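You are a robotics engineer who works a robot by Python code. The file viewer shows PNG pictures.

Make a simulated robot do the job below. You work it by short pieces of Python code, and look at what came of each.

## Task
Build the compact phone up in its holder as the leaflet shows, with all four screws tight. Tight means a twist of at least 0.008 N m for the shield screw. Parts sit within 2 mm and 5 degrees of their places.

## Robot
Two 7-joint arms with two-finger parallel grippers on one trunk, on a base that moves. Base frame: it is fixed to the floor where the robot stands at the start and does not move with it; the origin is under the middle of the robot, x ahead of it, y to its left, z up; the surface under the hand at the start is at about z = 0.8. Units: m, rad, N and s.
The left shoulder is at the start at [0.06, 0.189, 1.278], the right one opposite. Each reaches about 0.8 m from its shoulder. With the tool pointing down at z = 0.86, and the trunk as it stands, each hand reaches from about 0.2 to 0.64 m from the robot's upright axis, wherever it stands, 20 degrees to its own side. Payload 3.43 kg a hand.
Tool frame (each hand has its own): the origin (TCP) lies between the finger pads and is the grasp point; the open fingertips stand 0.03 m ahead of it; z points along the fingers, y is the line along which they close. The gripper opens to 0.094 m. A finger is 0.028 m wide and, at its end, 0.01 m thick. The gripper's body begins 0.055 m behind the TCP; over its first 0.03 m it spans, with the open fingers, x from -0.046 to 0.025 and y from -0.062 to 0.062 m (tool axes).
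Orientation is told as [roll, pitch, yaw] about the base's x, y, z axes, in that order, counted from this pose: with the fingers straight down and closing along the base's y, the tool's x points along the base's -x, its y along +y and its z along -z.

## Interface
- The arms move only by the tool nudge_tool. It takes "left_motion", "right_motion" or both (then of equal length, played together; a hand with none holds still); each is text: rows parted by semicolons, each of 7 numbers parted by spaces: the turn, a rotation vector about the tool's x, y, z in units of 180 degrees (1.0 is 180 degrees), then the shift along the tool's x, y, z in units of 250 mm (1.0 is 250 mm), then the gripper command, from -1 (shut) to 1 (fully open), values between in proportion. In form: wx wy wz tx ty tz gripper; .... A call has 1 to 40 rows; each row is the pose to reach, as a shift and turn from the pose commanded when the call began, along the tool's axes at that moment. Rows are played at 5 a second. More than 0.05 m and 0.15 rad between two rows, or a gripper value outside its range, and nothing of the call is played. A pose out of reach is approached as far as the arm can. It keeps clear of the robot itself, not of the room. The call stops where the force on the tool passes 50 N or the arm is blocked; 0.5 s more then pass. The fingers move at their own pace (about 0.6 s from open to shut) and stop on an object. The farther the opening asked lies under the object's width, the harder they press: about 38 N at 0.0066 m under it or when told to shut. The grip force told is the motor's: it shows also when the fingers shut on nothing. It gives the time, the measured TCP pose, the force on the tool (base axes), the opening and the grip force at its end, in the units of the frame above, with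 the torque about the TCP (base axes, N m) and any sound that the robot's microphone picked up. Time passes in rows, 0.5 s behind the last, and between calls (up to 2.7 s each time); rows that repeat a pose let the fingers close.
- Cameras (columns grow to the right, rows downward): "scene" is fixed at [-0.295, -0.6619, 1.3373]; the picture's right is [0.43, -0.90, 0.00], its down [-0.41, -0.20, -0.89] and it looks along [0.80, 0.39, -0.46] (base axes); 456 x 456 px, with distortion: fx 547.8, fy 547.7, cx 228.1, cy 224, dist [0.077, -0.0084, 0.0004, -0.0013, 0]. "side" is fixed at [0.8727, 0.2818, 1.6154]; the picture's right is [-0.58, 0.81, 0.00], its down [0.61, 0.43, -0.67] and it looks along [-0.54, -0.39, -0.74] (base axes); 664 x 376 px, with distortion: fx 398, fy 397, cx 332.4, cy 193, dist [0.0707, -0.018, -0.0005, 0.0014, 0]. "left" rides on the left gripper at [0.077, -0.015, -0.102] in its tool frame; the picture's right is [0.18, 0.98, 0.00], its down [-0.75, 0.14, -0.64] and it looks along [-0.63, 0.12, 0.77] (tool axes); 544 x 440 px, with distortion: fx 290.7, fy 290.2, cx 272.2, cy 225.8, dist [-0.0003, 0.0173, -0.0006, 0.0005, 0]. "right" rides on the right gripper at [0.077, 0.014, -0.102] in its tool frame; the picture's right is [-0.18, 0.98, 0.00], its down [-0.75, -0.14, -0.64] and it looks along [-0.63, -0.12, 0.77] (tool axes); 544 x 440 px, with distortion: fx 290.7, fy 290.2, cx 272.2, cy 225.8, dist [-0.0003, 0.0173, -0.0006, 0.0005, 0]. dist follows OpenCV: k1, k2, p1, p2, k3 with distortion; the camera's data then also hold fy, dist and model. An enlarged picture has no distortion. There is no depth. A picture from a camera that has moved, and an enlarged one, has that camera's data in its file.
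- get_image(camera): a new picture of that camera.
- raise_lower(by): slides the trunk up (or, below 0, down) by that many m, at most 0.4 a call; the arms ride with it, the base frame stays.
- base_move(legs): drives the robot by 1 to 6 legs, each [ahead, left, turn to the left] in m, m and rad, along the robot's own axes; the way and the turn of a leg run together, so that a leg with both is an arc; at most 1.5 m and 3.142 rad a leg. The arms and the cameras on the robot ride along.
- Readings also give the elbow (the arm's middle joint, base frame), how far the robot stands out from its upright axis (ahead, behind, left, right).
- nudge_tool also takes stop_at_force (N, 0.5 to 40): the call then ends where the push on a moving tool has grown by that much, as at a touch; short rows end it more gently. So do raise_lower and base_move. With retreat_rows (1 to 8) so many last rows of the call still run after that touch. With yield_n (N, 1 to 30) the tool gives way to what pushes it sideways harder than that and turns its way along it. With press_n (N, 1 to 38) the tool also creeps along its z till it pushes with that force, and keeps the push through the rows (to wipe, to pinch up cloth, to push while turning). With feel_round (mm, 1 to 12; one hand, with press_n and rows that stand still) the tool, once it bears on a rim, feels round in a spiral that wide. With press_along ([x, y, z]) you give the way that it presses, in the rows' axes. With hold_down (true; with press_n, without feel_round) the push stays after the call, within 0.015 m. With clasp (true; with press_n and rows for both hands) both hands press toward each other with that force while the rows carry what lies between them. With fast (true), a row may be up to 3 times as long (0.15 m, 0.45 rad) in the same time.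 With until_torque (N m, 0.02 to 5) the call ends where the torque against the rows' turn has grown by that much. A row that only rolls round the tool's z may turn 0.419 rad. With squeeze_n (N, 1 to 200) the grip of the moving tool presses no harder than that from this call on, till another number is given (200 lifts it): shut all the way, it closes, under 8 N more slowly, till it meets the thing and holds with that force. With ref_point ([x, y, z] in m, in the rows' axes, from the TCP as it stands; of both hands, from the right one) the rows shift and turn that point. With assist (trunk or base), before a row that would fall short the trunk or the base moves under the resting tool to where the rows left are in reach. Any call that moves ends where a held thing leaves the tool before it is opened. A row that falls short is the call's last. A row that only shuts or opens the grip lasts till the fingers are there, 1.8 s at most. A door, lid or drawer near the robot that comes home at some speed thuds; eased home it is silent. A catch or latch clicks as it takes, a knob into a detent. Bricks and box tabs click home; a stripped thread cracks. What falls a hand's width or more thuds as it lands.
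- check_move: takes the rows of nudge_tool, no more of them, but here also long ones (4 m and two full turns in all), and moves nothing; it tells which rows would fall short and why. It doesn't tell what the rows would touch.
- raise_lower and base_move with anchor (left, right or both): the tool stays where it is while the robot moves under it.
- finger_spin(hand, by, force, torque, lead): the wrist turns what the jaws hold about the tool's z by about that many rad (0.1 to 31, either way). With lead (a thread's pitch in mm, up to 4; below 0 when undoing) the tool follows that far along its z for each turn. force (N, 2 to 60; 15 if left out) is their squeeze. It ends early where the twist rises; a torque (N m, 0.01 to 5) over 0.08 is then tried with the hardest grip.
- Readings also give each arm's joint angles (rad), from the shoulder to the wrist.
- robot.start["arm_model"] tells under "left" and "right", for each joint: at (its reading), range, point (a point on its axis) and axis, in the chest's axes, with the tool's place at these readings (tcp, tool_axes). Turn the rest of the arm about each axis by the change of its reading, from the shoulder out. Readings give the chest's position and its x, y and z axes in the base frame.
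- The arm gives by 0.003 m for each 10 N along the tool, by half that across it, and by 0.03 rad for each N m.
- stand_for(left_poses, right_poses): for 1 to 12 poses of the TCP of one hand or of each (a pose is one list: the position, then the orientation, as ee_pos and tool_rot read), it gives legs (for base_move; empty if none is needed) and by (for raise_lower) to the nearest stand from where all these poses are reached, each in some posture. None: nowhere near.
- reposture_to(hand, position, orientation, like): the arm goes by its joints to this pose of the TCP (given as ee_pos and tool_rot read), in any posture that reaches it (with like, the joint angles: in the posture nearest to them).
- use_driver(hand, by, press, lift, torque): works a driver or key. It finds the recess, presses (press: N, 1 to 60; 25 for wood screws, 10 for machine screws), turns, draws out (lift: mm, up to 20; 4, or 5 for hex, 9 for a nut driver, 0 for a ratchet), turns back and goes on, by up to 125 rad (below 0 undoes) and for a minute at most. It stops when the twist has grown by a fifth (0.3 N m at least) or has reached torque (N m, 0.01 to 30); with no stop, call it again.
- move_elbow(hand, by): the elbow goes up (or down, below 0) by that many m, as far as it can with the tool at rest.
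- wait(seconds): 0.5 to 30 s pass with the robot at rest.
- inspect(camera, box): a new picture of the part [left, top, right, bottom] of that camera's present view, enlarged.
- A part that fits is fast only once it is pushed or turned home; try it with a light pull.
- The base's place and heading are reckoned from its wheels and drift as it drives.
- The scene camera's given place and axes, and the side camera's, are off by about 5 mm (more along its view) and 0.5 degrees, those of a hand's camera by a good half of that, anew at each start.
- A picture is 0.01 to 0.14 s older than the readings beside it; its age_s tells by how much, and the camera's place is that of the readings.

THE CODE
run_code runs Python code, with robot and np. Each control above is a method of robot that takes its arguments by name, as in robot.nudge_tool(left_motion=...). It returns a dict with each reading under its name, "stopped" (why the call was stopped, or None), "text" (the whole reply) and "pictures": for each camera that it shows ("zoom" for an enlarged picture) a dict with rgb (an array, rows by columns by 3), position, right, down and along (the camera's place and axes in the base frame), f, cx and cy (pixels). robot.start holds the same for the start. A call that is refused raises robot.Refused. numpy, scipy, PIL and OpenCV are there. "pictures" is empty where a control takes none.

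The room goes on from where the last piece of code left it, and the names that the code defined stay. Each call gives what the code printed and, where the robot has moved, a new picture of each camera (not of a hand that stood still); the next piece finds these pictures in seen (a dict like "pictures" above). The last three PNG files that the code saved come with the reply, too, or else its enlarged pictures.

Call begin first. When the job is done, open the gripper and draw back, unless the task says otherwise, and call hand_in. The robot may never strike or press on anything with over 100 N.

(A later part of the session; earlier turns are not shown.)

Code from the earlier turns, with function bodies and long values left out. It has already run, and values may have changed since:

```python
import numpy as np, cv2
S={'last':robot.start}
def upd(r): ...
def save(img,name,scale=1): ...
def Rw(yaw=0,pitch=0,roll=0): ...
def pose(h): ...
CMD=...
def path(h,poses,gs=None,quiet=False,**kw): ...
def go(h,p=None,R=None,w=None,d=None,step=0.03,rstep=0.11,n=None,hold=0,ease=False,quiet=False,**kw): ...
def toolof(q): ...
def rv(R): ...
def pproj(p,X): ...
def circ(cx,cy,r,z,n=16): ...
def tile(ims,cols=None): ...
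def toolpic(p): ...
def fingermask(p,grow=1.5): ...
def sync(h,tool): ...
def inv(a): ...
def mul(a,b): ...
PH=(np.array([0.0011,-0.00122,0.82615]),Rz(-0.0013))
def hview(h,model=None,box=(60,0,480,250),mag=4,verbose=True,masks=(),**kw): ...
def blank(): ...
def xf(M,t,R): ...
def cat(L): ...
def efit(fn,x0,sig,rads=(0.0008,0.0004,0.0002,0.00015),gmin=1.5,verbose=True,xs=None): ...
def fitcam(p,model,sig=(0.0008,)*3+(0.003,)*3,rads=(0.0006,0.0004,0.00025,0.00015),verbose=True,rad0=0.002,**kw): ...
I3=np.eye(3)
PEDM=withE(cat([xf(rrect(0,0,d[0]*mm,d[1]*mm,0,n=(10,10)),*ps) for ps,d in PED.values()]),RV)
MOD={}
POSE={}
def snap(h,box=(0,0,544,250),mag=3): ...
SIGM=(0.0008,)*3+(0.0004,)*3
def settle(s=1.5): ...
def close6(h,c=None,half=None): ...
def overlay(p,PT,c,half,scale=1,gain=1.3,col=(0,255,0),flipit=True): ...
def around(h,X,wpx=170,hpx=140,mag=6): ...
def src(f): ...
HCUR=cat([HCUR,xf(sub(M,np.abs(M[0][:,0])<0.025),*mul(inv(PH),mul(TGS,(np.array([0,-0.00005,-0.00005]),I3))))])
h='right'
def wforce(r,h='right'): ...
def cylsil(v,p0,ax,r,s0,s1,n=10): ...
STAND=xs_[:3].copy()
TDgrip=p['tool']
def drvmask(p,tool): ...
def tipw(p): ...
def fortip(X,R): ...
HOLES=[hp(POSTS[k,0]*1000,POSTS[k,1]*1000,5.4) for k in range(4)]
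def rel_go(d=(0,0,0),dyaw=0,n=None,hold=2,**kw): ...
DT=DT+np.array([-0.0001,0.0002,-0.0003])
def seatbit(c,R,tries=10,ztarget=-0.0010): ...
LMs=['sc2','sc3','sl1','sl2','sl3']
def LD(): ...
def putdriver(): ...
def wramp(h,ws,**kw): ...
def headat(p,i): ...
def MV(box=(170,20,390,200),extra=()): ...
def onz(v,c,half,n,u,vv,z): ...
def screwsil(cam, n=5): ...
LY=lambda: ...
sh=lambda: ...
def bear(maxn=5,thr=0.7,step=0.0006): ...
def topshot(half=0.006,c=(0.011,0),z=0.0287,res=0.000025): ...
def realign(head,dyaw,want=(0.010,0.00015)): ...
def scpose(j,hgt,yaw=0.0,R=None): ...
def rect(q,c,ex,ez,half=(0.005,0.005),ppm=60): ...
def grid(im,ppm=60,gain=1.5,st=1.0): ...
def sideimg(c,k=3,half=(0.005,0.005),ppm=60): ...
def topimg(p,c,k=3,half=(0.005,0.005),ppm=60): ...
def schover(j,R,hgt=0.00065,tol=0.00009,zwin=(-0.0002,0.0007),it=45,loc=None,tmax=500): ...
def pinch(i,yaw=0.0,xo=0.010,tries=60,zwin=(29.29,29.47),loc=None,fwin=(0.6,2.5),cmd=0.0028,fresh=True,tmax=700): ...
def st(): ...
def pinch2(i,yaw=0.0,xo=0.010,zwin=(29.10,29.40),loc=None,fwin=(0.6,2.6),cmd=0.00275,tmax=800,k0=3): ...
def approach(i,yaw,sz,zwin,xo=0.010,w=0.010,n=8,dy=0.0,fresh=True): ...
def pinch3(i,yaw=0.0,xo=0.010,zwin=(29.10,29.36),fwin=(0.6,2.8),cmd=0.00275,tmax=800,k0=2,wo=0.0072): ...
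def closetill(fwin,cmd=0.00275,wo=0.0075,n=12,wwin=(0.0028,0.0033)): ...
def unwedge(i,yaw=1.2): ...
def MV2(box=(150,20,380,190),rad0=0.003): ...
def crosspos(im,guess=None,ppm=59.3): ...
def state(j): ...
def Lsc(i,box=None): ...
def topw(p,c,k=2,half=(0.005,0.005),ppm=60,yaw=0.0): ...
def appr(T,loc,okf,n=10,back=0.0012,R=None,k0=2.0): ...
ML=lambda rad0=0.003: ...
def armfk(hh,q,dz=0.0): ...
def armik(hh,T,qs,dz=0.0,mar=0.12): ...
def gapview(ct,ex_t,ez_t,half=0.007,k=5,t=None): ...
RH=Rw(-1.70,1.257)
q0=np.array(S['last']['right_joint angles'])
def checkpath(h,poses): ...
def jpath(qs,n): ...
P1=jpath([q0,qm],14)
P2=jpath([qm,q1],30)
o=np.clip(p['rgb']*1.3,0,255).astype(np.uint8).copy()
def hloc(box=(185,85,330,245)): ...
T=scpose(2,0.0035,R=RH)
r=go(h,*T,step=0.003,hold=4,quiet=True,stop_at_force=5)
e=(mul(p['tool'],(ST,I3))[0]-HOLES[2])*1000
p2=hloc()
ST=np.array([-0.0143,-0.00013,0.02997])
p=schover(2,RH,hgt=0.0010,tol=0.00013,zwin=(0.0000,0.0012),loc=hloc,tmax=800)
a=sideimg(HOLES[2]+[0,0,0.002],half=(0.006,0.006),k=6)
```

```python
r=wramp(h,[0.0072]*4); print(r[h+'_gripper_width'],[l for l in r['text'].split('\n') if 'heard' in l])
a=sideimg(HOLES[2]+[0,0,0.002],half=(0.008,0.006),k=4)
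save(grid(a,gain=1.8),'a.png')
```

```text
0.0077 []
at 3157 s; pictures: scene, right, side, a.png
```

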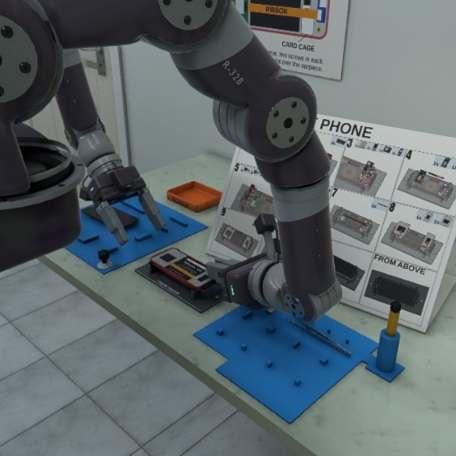

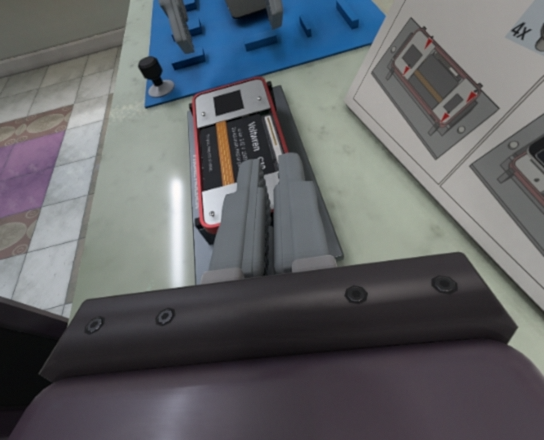

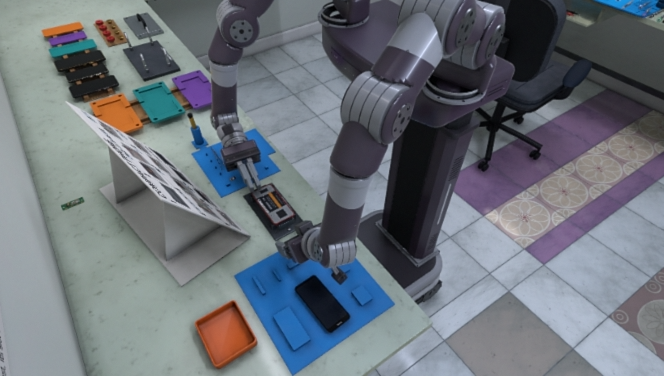

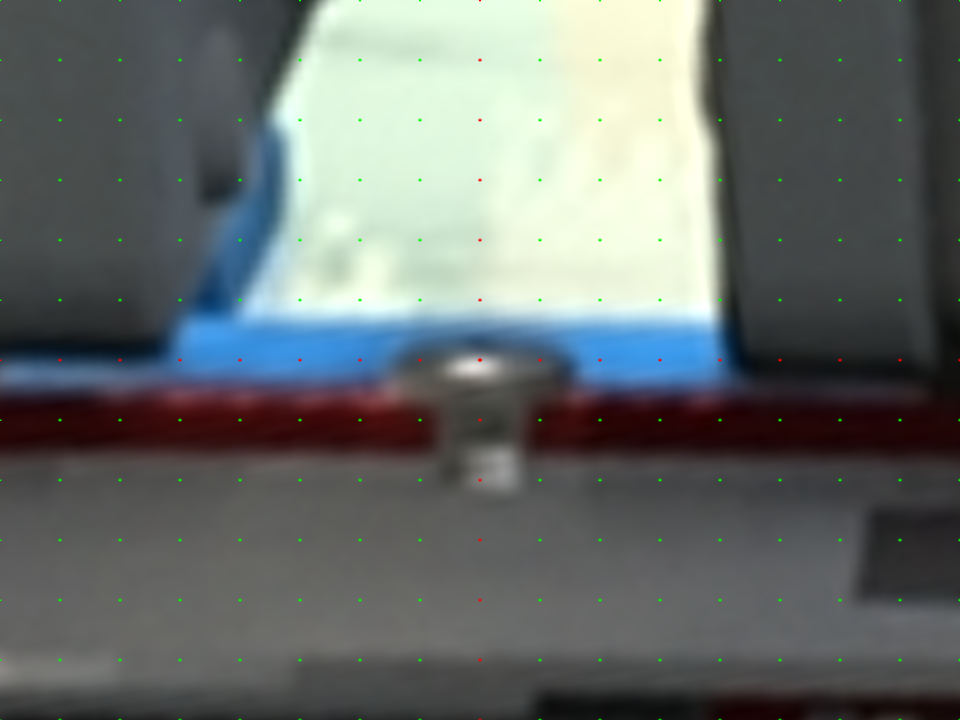

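```python
go(h,d=[0,0,0.015],step=0.004,quiet=True)
go(h,d=[0,0,0.05],step=0.012,quiet=True)
r=go(h,*P2[-1],step=0.015,hold=1,quiet=True); print(r['right_joint angles'])
B=P2[::-1][1:]+[P1[-1]]; print(checkpath(h,B))
r=path(h,B,quiet=True); print(r['right_joint angles'],r['stopped'])
B=P1[::-1][1:]+[armfk(h,q0)[:2]]; print(checkpath(h,B))
r=path(h,B,quiet=True); print(r['right_joint angles'],r['stopped'])
r=go(h,[0.0,-0.22,0.99],Rw(0),step=0.015,hold=2,quiet=True); print(r['right_joint angles'])
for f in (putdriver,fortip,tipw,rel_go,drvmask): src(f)
print(TDgrip,DT,LMs,STAND)
blank()
```

```text
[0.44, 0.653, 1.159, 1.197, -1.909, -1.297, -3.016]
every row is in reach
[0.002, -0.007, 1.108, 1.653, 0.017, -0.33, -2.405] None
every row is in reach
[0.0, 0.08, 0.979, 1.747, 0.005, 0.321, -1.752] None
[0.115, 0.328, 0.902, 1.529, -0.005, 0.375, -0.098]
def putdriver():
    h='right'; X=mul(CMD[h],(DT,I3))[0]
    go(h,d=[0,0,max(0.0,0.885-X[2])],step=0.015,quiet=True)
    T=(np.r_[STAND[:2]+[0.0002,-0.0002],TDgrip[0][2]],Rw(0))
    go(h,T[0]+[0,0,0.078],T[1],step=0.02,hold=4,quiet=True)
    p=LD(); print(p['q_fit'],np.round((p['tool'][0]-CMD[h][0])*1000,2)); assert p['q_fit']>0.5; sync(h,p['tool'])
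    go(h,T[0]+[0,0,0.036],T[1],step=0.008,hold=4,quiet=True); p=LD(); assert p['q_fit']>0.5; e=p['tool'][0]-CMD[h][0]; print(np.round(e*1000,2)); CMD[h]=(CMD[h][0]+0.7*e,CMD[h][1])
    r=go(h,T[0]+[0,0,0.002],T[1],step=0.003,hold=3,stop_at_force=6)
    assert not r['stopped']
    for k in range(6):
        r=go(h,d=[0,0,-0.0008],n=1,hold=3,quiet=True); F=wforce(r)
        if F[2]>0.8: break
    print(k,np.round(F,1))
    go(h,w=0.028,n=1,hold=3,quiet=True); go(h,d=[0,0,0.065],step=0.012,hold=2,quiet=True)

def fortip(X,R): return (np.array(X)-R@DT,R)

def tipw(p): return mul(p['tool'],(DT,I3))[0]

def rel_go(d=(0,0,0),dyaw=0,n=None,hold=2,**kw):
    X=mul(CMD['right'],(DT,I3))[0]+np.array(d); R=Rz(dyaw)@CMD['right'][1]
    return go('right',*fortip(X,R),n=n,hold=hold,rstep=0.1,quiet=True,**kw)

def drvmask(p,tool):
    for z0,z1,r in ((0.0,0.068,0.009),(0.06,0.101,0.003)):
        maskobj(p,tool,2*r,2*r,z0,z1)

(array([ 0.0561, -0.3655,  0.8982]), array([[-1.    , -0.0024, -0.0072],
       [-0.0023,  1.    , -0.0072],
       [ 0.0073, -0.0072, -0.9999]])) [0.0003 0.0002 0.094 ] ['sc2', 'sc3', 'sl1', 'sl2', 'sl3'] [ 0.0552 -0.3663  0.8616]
at 3175 s; pictures: scene, right, side, z.png
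```

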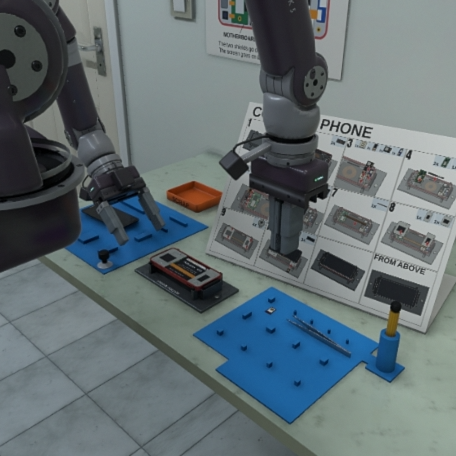

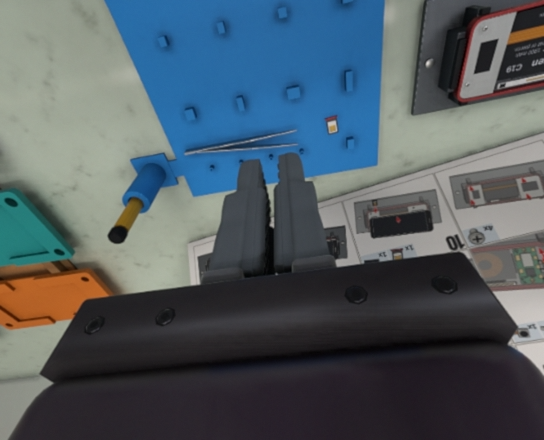

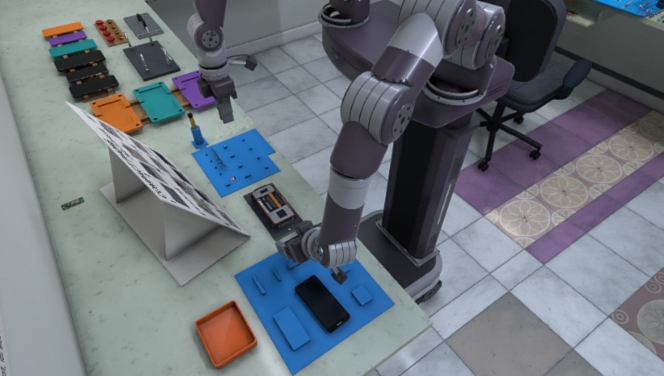

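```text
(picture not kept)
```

```python
LMs=['sl1','sl2','sl3']
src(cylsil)
go(h,[0.0555,-0.3663,0.975],Rw(0),step=0.02,w=0.028,hold=1,quiet=True)
go(h,[0.0555,-0.3663,0.952],Rw(0),step=0.008,hold=4,quiet=True)
p=snap('right',(215,30,420,200),5); p['mask']=fingermask(p)
m=cat([PEDM]+[xf(MOD[n],*POSE[n]) for n in LMs+['stand']]); p=fitcam(p,m,sig=SIGM,rad0=0.005); sync(h,p['tool'])
c=np.r_[STAND[:2],0.9119]
save(tile([grid(topw(p,c,half=(0.012,0.012),ppm=30),30,gain=2.0,st=2),overlay(p,cat([circ(*STAND[:2],0.0065,z,36)[:2] for z in (0.9119,0.905,0.8616)]),np.r_[STAND[:2],0.89],0.03,2,gain=1.6)]),'a.png')
```

```text
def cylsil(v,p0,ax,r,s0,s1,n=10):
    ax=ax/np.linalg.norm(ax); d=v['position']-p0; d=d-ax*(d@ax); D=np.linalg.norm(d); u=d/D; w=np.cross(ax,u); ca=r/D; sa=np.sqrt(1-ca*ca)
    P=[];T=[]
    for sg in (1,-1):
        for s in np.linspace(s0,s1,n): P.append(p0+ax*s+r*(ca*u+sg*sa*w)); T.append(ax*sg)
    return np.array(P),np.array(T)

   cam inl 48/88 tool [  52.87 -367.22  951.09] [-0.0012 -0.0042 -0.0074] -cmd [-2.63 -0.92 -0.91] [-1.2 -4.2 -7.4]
at 3178 s; pictures: scene, right, side, a.png
```

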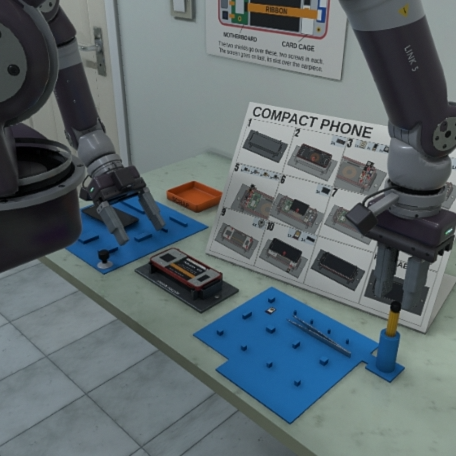

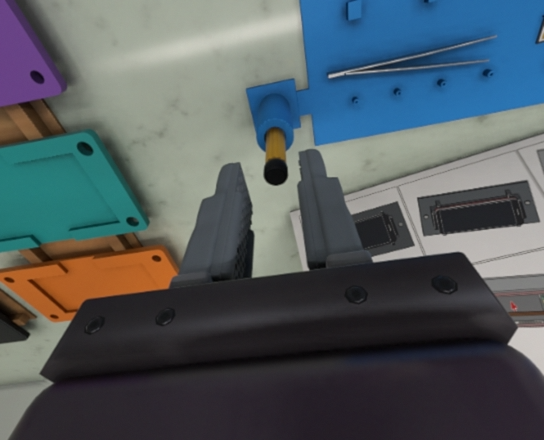

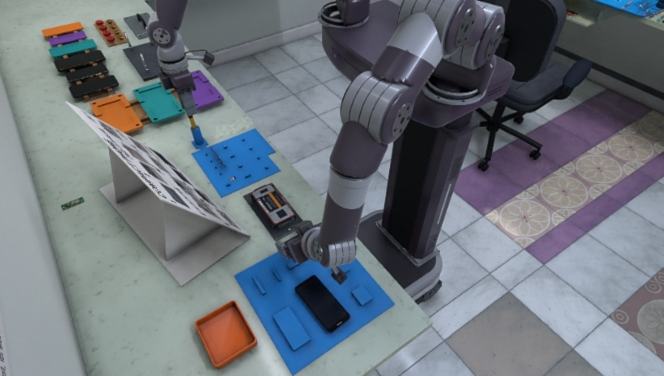

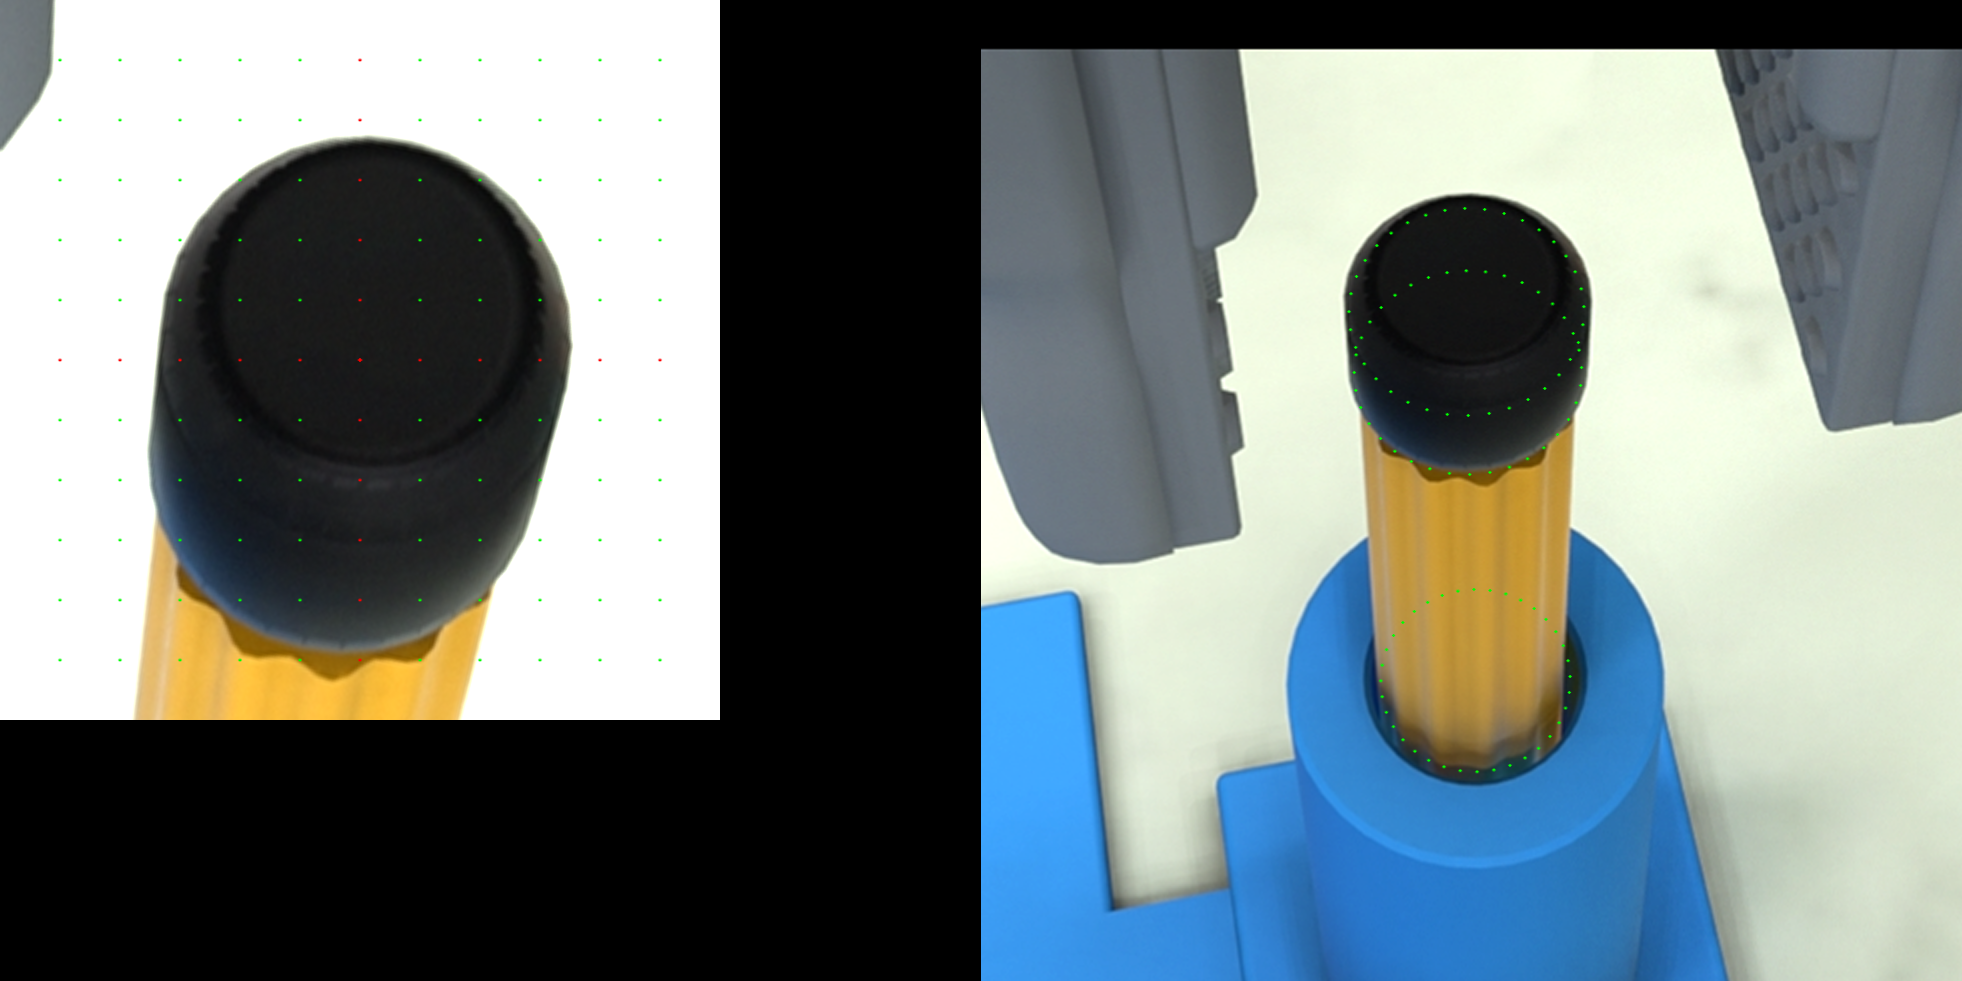

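```python
Tg=(np.array([0.0558,-0.3662,0.8985]),Rw(0))
go(h,Tg[0]+[0,0,0.03],Tg[1],step=0.008,hold=3,quiet=True)
p=LD(); print(p['q_fit'],np.round((p['tool'][0]-CMD[h][0])*1000,2),np.round(rv(p['tool'][1]@CMD[h][1].T)*1000,1)); sync(h,(p['tool'][0],CMD[h][1]))
go(h,*Tg,step=0.006,hold=4,quiet=True,stop_at_force=6)
p=LD(); print(p['q_fit'],np.round((p['tool'][0]-CMD[h][0])*1000,2),np.round(rv(p['tool'][1]@CMD[h][1].T)*1000,1))
r=wramp(h,[0.0115]*4); print(r[h+'_gripper_width'],r[h+'_gripper_force'],np.round(wforce(r),1))
r=wramp(h,[0.0]*5); print(r[h+'_gripper_width'],r[h+'_gripper_force'],np.round(wforce(r),1))
r=go(h,d=[0,0,0.085],step=0.008,hold=3,stop_at_force=8)
q=close6('right',DT); save(tile([overlay(toolpic(q),(np.array([DT,[0,0,DT[2]],[0,0,DT[2]-0.01]]),),DT-[0,0,0.005],0.012,5,gain=1.5)]),'a.png')
```

```text
0.5465116279069767 [ 0.32 -0.21  0.6 ] [-1.8 -3.2  0.7]
0.5833333333333334 [-0.06  0.49 -0.41] [-2.3 -2.4  1.6]
0.013 10.4 [-0.2 -0.3  0.2]
0.0126 34.2 [-0.8 -1.   0.1]
R t=3189 cmd [  55.8 -366.2  983.5] [0. 0. 0.] rd-cmd [ 0.1  0.7 -1.6] F [-0.1 -0.1  0.2] w=12.6 gf=33.7
at 3189 s; pictures: scene, right, side, a.png
```

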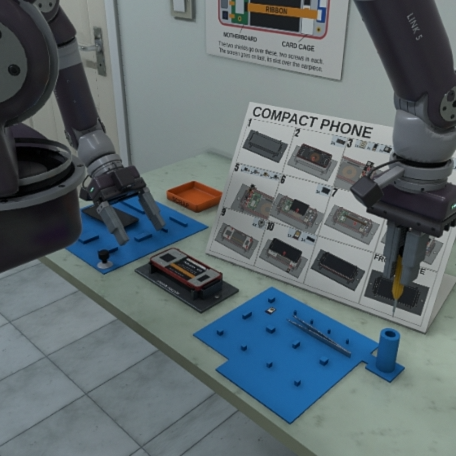

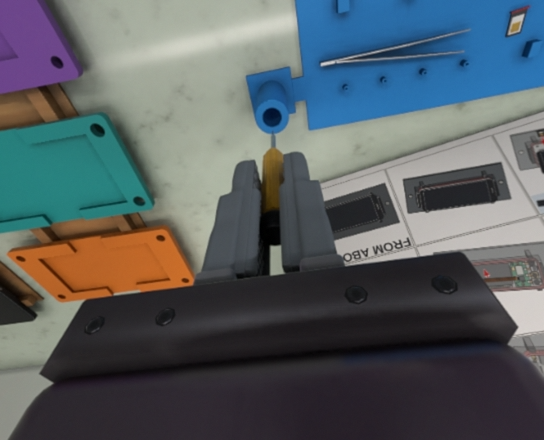

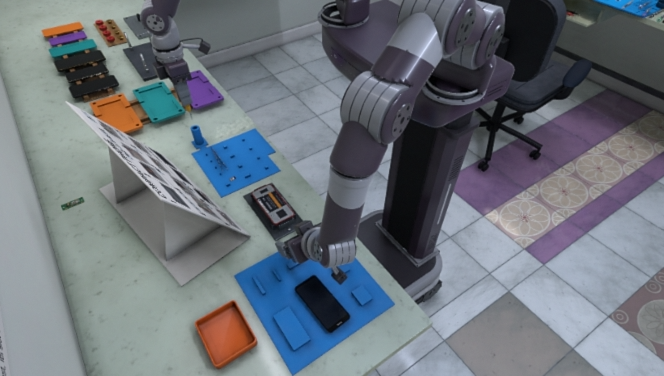

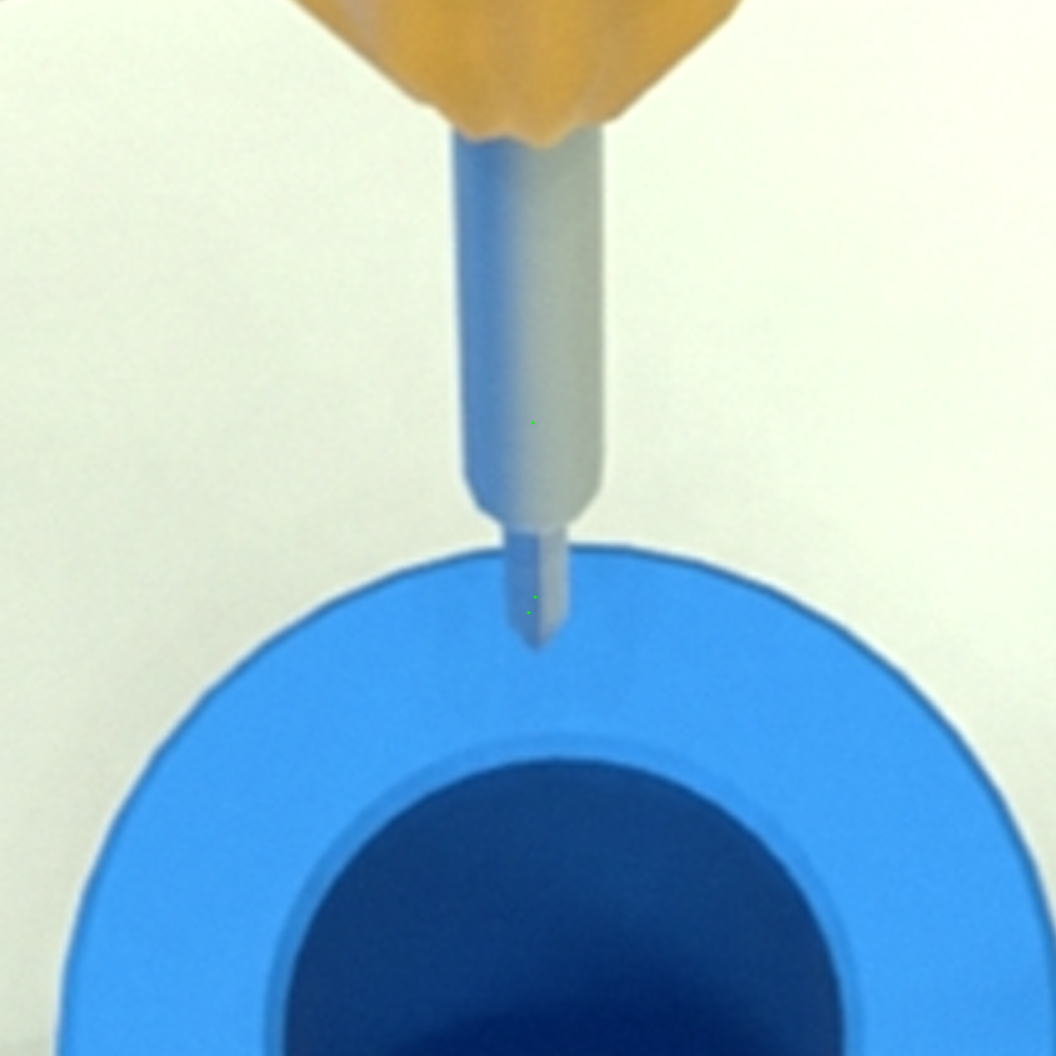

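```python
DT=np.array([0.00055,0.00005,0.0940])
go(h,[0.04,-0.15,0.985],Rw(0),step=0.025,quiet=True)
X=HOLES[0]+[0,0,0.0023+0.02]; go(h,*fortip(X,Rw(0)),step=0.02,hold=4,quiet=True)
def RL_(rad0=0.004):
    t=CMD['right']; cc=np.clip(mul(inv(PH),(mul(t,(DT,I3))[0],I3))[0],[-0.004,-0.025,0.005],[0.004,0.02,0.005]); box=around('right',mul(PH,(cc,I3))[0],176,140)
    p=snap('right',box,6); p['mask']=fingermask(p); drvmask(p,toolof(p))
    return fitcam(p,xf(HCUR,*PH),verbose=False,rad0=rad0)
p=RL_(0.006); print(p['q_fit'],np.round((p['tool'][0]-CMD[h][0])*1000,2),np.round(rv(p['tool'][1]@CMD[h][1].T)*1000,1)); assert p['q_fit']>0.5; sync(h,p['tool'])
X=HOLES[0]+[0,0,0.0023+0.004]; go(h,*fortip(X,Rw(0)),step=0.004,hold=4,quiet=True)
p=RL_(); print(np.round((tipw(p)-HOLES[0])*1000,2))
LTOOL=(CMD['left'][0].copy(),pose('left')[1]); LOFF=np.zeros(3)
a=sideimg(HOLES[0]+[0,0,0.004],half=(0.006,0.007),k=3); print(sideimg.ex); b=topimg(p,HOLES[0]+[0,0,0.0023],half=(0.006,0.007))
save(tile([grid(a),grid(b,gain=1.4)]),'a.png')
```

```text
0.8085106382978723 [-1.63 -0.45  0.63] [ 2.6 -1.9  4.7]
[0.7  0.26 6.7 ]
[-0.9971 -0.0761  0.    ]
at 3197 s; pictures: scene, right, side, a.png
```

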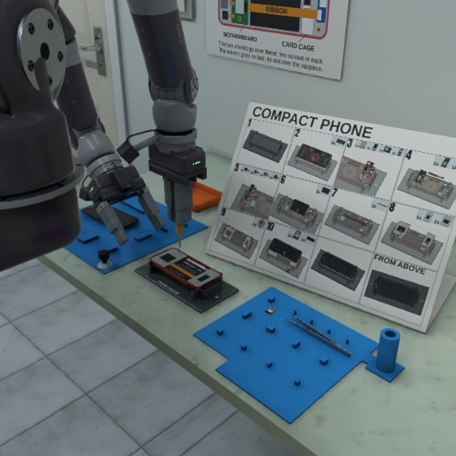

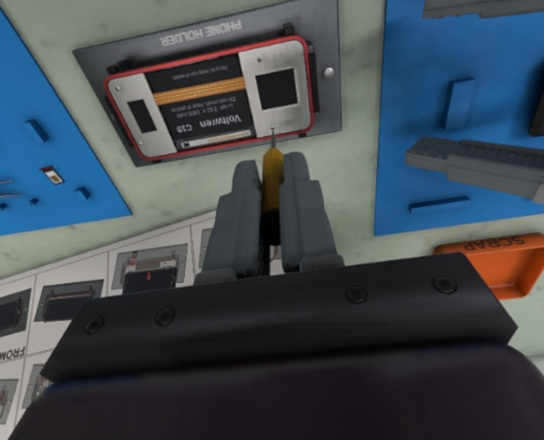

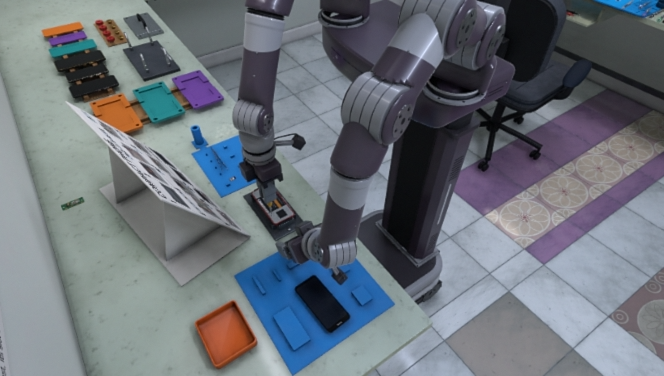

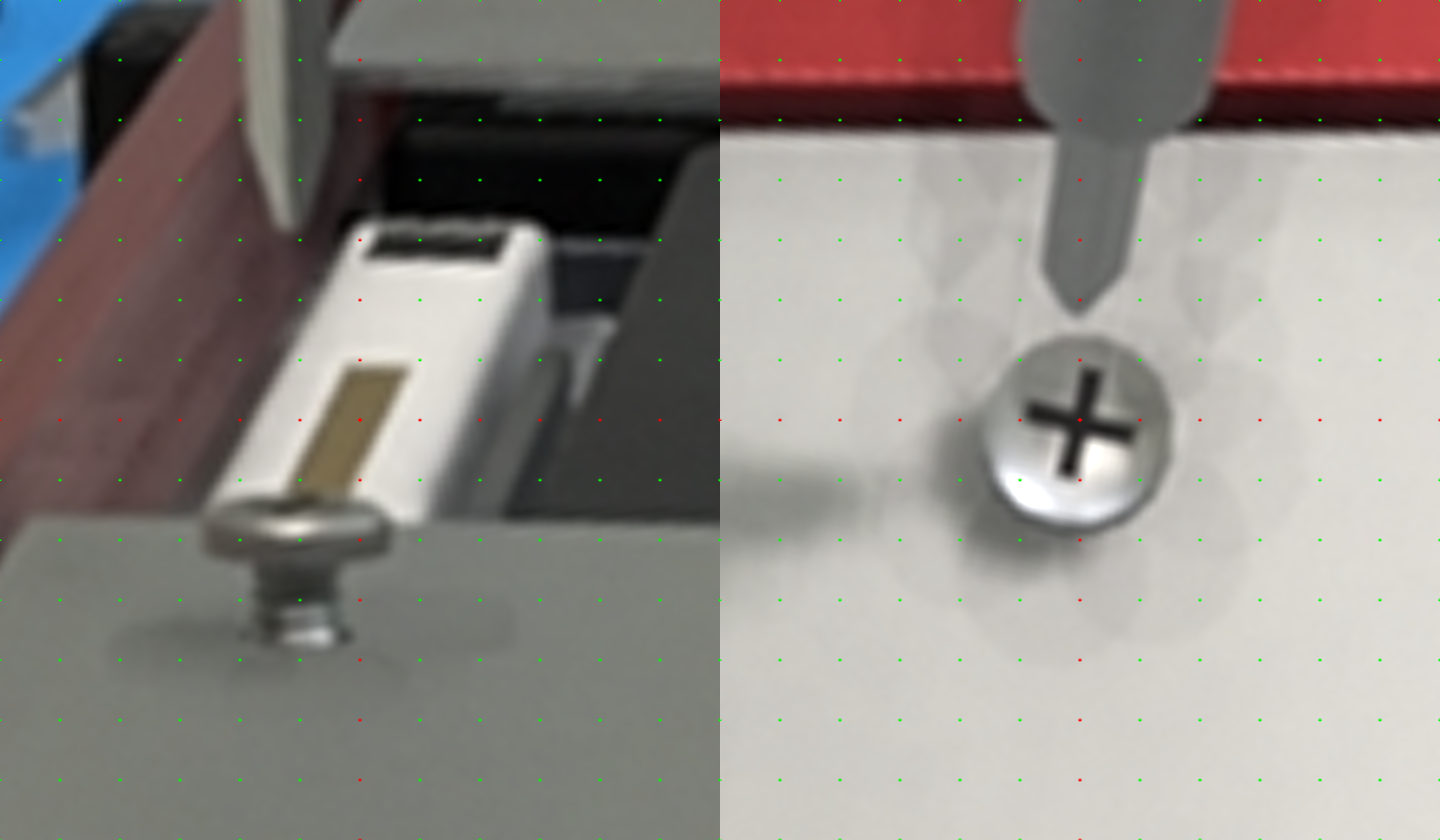

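```python
DT=np.array([0.0011,0.0001,0.0940])
def LDs():
    p=snap('right',(235,40,420,200),5); p['mask']=fingermask(p); drvmask(p,toolof(p))
    return fitcam(p,cat([PEDM[:2]]+[xf(MOD[n],*POSE[n])[:2] for n in LMs+['stand']]),sig=SIGM,verbose=False,rad0=0.004)
def tostand():
    X=mul(CMD[h],(DT,I3))[0]; go(h,d=[0,0,max(0.0,0.887-X[2])],step=0.015,quiet=True)
    T=fortip(np.r_[STAND[:2],0.8045],Rw(0))
    go(h,T[0]+[0,0,0.082],T[1],step=0.02,hold=4,quiet=True)
    p=LDs(); print(p['q_fit'],np.round((p['tool'][0]-CMD[h][0])*1000,2)); assert p['q_fit']>0.45; sync(h,p['tool'])
    go(h,T[0]+[0,0,0.036],T[1],step=0.008,hold=4,quiet=True,stop_at_force=6); p=LDs(); assert p['q_fit']>0.45; e=p['tool'][0]-CMD[h][0]; print(np.round(e*1000,2)); CMD[h]=(CMD[h][0]+0.7*e,CMD[h][1])
    r=go(h,T[0]+[0,0,0.002],T[1],step=0.003,hold=3,stop_at_force=6,quiet=True); assert not r['stopped']
    for k in range(7):
        r=go(h,d=[0,0,-0.0008],n=1,hold=3,quiet=True); F=wforce(r)
        if F[2]>0.8: break
    p=LDs(); print(k,np.round(F,1),'tip',np.round(tipw(p)*1000,2),p['q_fit']); return p
p=tostand(); Xt=tipw(p)
wramp(h,[0.020]*4); p=LDs(); sync(h,(p['tool'][0],CMD[h][1]))
Tg=(np.array([Xt[0],Xt[1],0.8985]),Rw(0))
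for k in range(6):
    go(h,*Tg,n=2,hold=3,quiet=True) if k==0 else path(h,[(Tg[0]+[0,0,0.002],Tg[1])]*2+[Tg]*5,quiet=True)
    p=LDs(); e=(mul(p['tool'],(np.array([0,0,0.094]),I3))[0]-Xt); print(np.round(e*1000,2)); e[2]=0; CMD[h]=(CMD[h][0]+e/(k+1.5),CMD[h][1])
    if abs(e[0])<0.0002 and k>0: break
r=wramp(h,[0.0115]*4); r=wramp(h,[0.0]*5); p=LDs(); print(r[h+'_gripper_width'],r[h+'_gripper_force'],np.round(wforce(r),1),np.round(mul(inv(p['tool']),(Xt,I3))[0]*1000,2))
r=go(h,d=[0,0,0.085],step=0.008,hold=3,stop_at_force=8)
q=close6('right',DT); save(tile([overlay(toolpic(q),(np.array([DT,[0,0,DT[2]]]),),np.array([0,0,0.094]),0.004,10,gain=1.5)]),'a.png')
```

```text
0.5 [-0.06  1.17  0.55]
[-0.83 -0.13 -0.06]
0 [-3.   0.8  1.5] tip [  56.56 -365.05  807.11] 0.5
[-0.82 -0.22 -2.55]
[ 0.04 -0.38 -2.7 ]
0.0124 33.6 [-0.  -0.2  0. ] [-0.3  -0.06 91.12]
R t=3221 cmd [  56.58 -365.21  983.5 ] [0. 0. 0.] rd-cmd [-2.   0.1 -1.7] F [-0.4 -0.4 -0.2] w=12.4 gf=34.2
at 3221 s; pictures: scene, right, side, a.png
```

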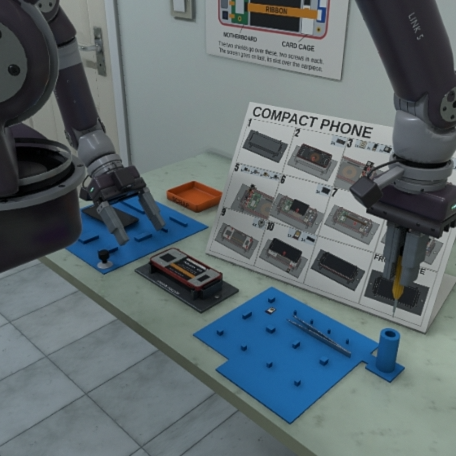

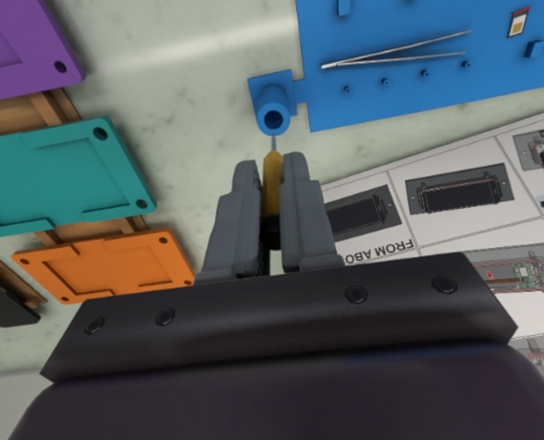

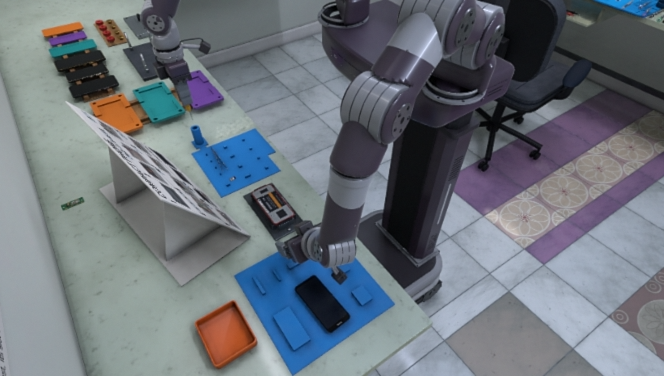

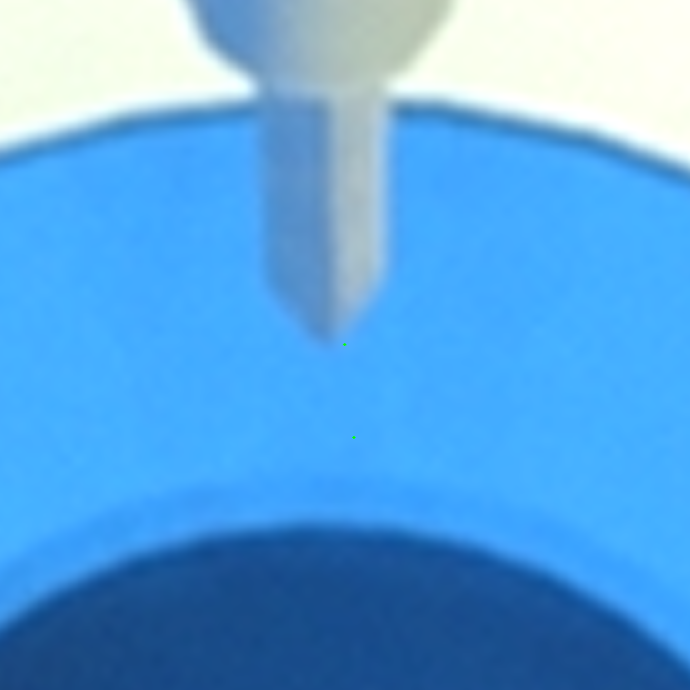

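```python
DT=np.array([-0.0001,0.0002,0.0940])
def atscrew(j,top=0.0023,gap=0.004):
    X=HOLES[j]+[0,0,top+0.015]; go(h,*fortip(X,Rw(0)),step=0.02,hold=4,quiet=True)
    p=RL_(0.006); assert p['q_fit']>0.5; sync(h,p['tool'])
    X=HOLES[j]+[0,0,top+gap]; T=fortip(X,Rw(0)); go(h,*T,step=0.004,hold=4,quiet=True)
    for k in range(8):
        p=RL_(); e=tipw(p)-X; er=rv(p['tool'][1]@Rw(0).T); print(np.round(e*1000,2),np.round(er*1000,1))
        if np.hypot(*e[:2])<0.0004 and abs(e[2])<0.0008: break
        CMD[h]=(CMD[h][0]+e/(k+1.5),CMD[h][1]); path(h,[(T[0]+[0,0,0.0015],T[1])]*2+[T]*6,quiet=True)
    return p
def viewscrew(j,p):
    global LTOOL,LOFF
    LTOOL=(CMD['left'][0].copy(),pose('left')[1]); LOFF=np.zeros(3)
    a=sideimg(HOLES[j]+[0,0,0.004],half=(0.006,0.007),k=3); b=topimg(p,HOLES[j]+[0,0,0.0023],half=(0.006,0.007))
    return tile([grid(a),grid(b,gain=1.4)])
go(h,[0.04,-0.15,0.985],Rw(0),step=0.025,quiet=True)
p=atscrew(0); save(viewscrew(0,p),'a.png'); print(S['last']['right_joint angles'])
```

```text
[ 0.17 -0.   -0.07] [-1.7 -4.8  4.5]
[-0.529, 0.761, 0.691, 1.213, -0.012, 0.471, 0.545]
at 3228 s; pictures: scene, right, side, a.png
```

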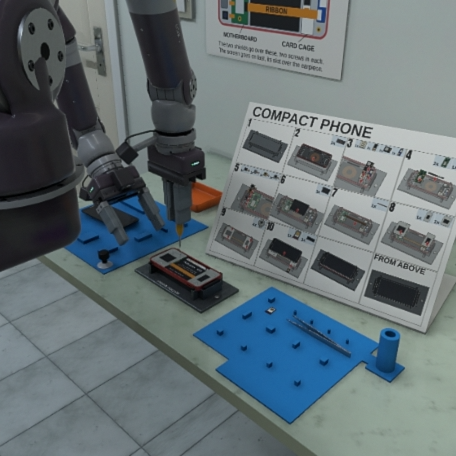

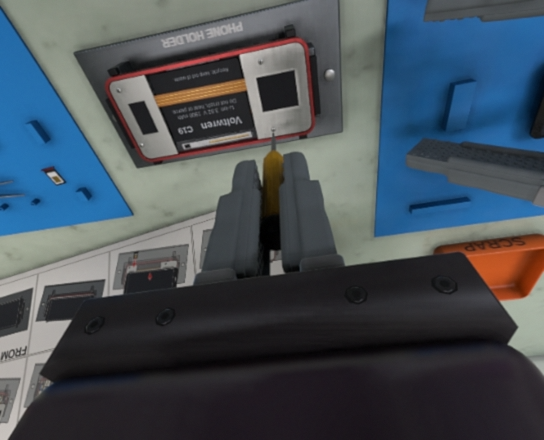

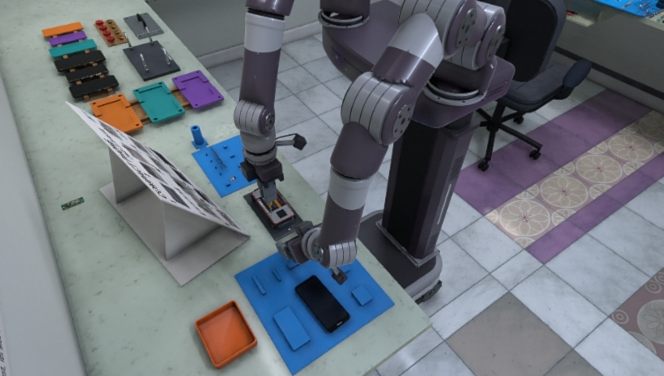

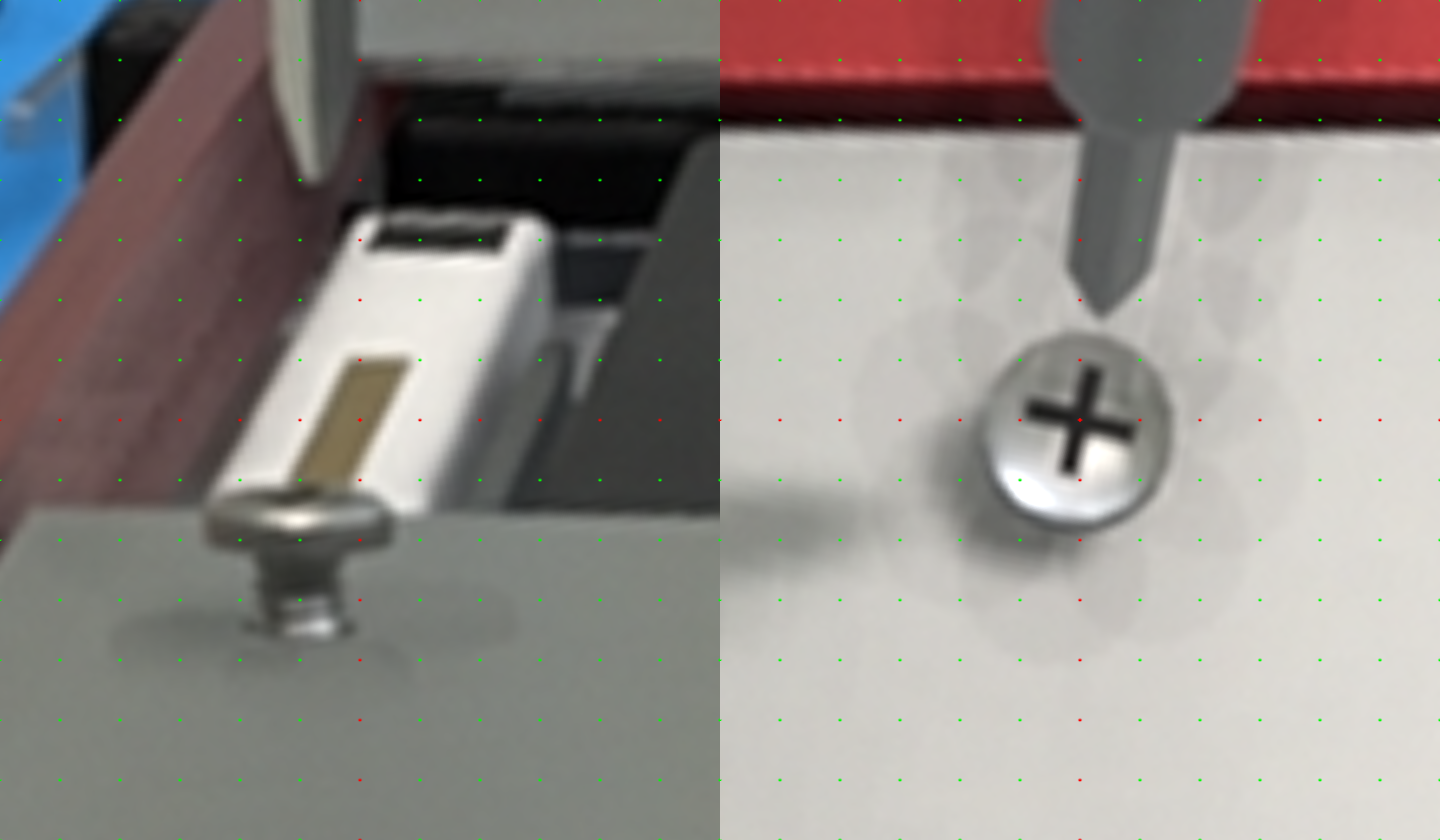

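```python
DT=np.array([0.0003,0.0002,0.0929])
def drive(by,press=10,torque=0.01,lift=4):
    t0=S['last']['time']; r=upd(robot.use_driver(hand=h,by=by,press=press,lift=lift,torque=torque)); CMD[h]=pose(h)
    print('\n'.join(l for l in r['text'].split('\n') if not l.startswith(('left','chest','stands','robot x','trunk')))); print('took',r['time']-t0); return r
r=drive(12,press=10)
LTOOL=(CMD['left'][0].copy(),pose('left')[1]); save(grid(sideimg(HOLES[0]+[0,0,0.004],half=(0.006,0.007),k=3)),'a.png')
```

```text
time: 3282.0
right_ee_pos: [0.4473, -0.2107, 0.9244]
right_tool_rot: [-0.013, -0.007, -1.769]
right_force: [-0.2, -1.1, 1.1]
right_wrist_torque: [-0.01, 0.04, 0.0]
right_gripper_width: 0.0124
right_gripper_force: 34.1
right_joint angles: [-0.527, 0.81, 0.642, 1.223, -0.005, 0.478, 1.967]
right_elbow: [0.2977, -0.2403, 1.3563]
turned: 0.0
stopped: the twist has grown
took 53.69999999999982
at 3282 s; pictures: scene, right, side, a.png
```

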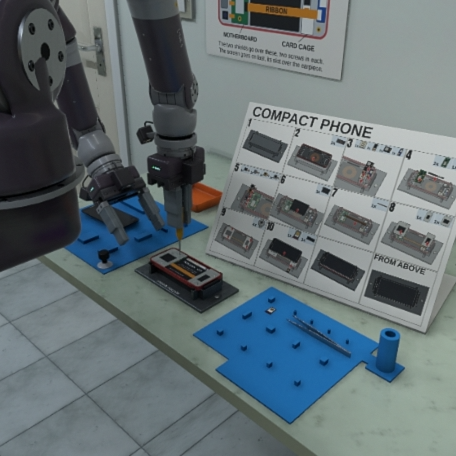

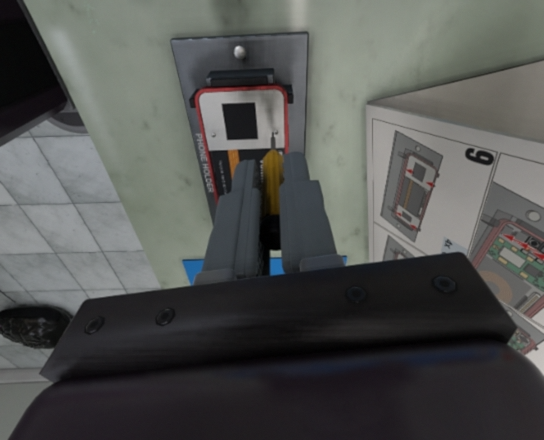

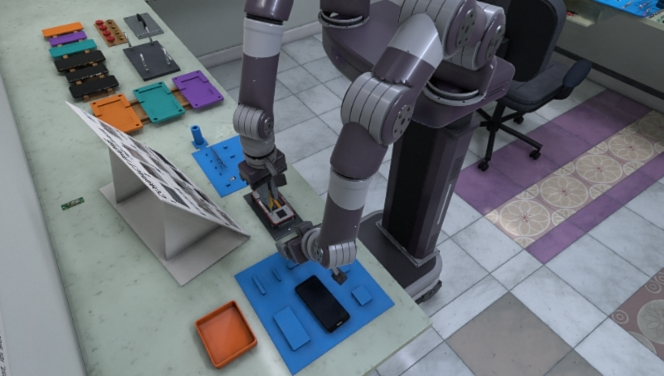

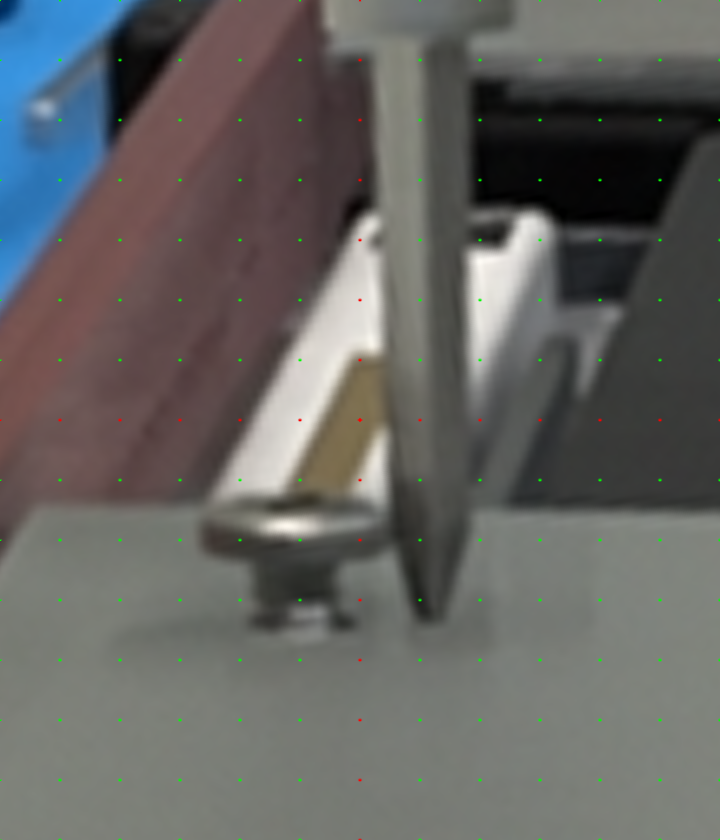

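```python
go(h,d=[0,0,0.010],step=0.003,hold=2,quiet=True)
X=HOLES[0]+[0,0,0.02]; go(h,*fortip(X,Rw(0)),hold=2,quiet=True)
p=atscrew(0,gap=0.003); save(viewscrew(0,p),'a.png'); print(S['last']['right_joint angles'])
```

```text
[-0.46 -0.31  0.11] [ 2.9 -2.1  3.5]
[0.16 0.09 0.24] [ 2.7 -2.1  3.3]
[-0.525, 0.791, 0.641, 1.244, 0.0, 0.463, 0.531]
at 3291 s; pictures: scene, right, side, a.png
```

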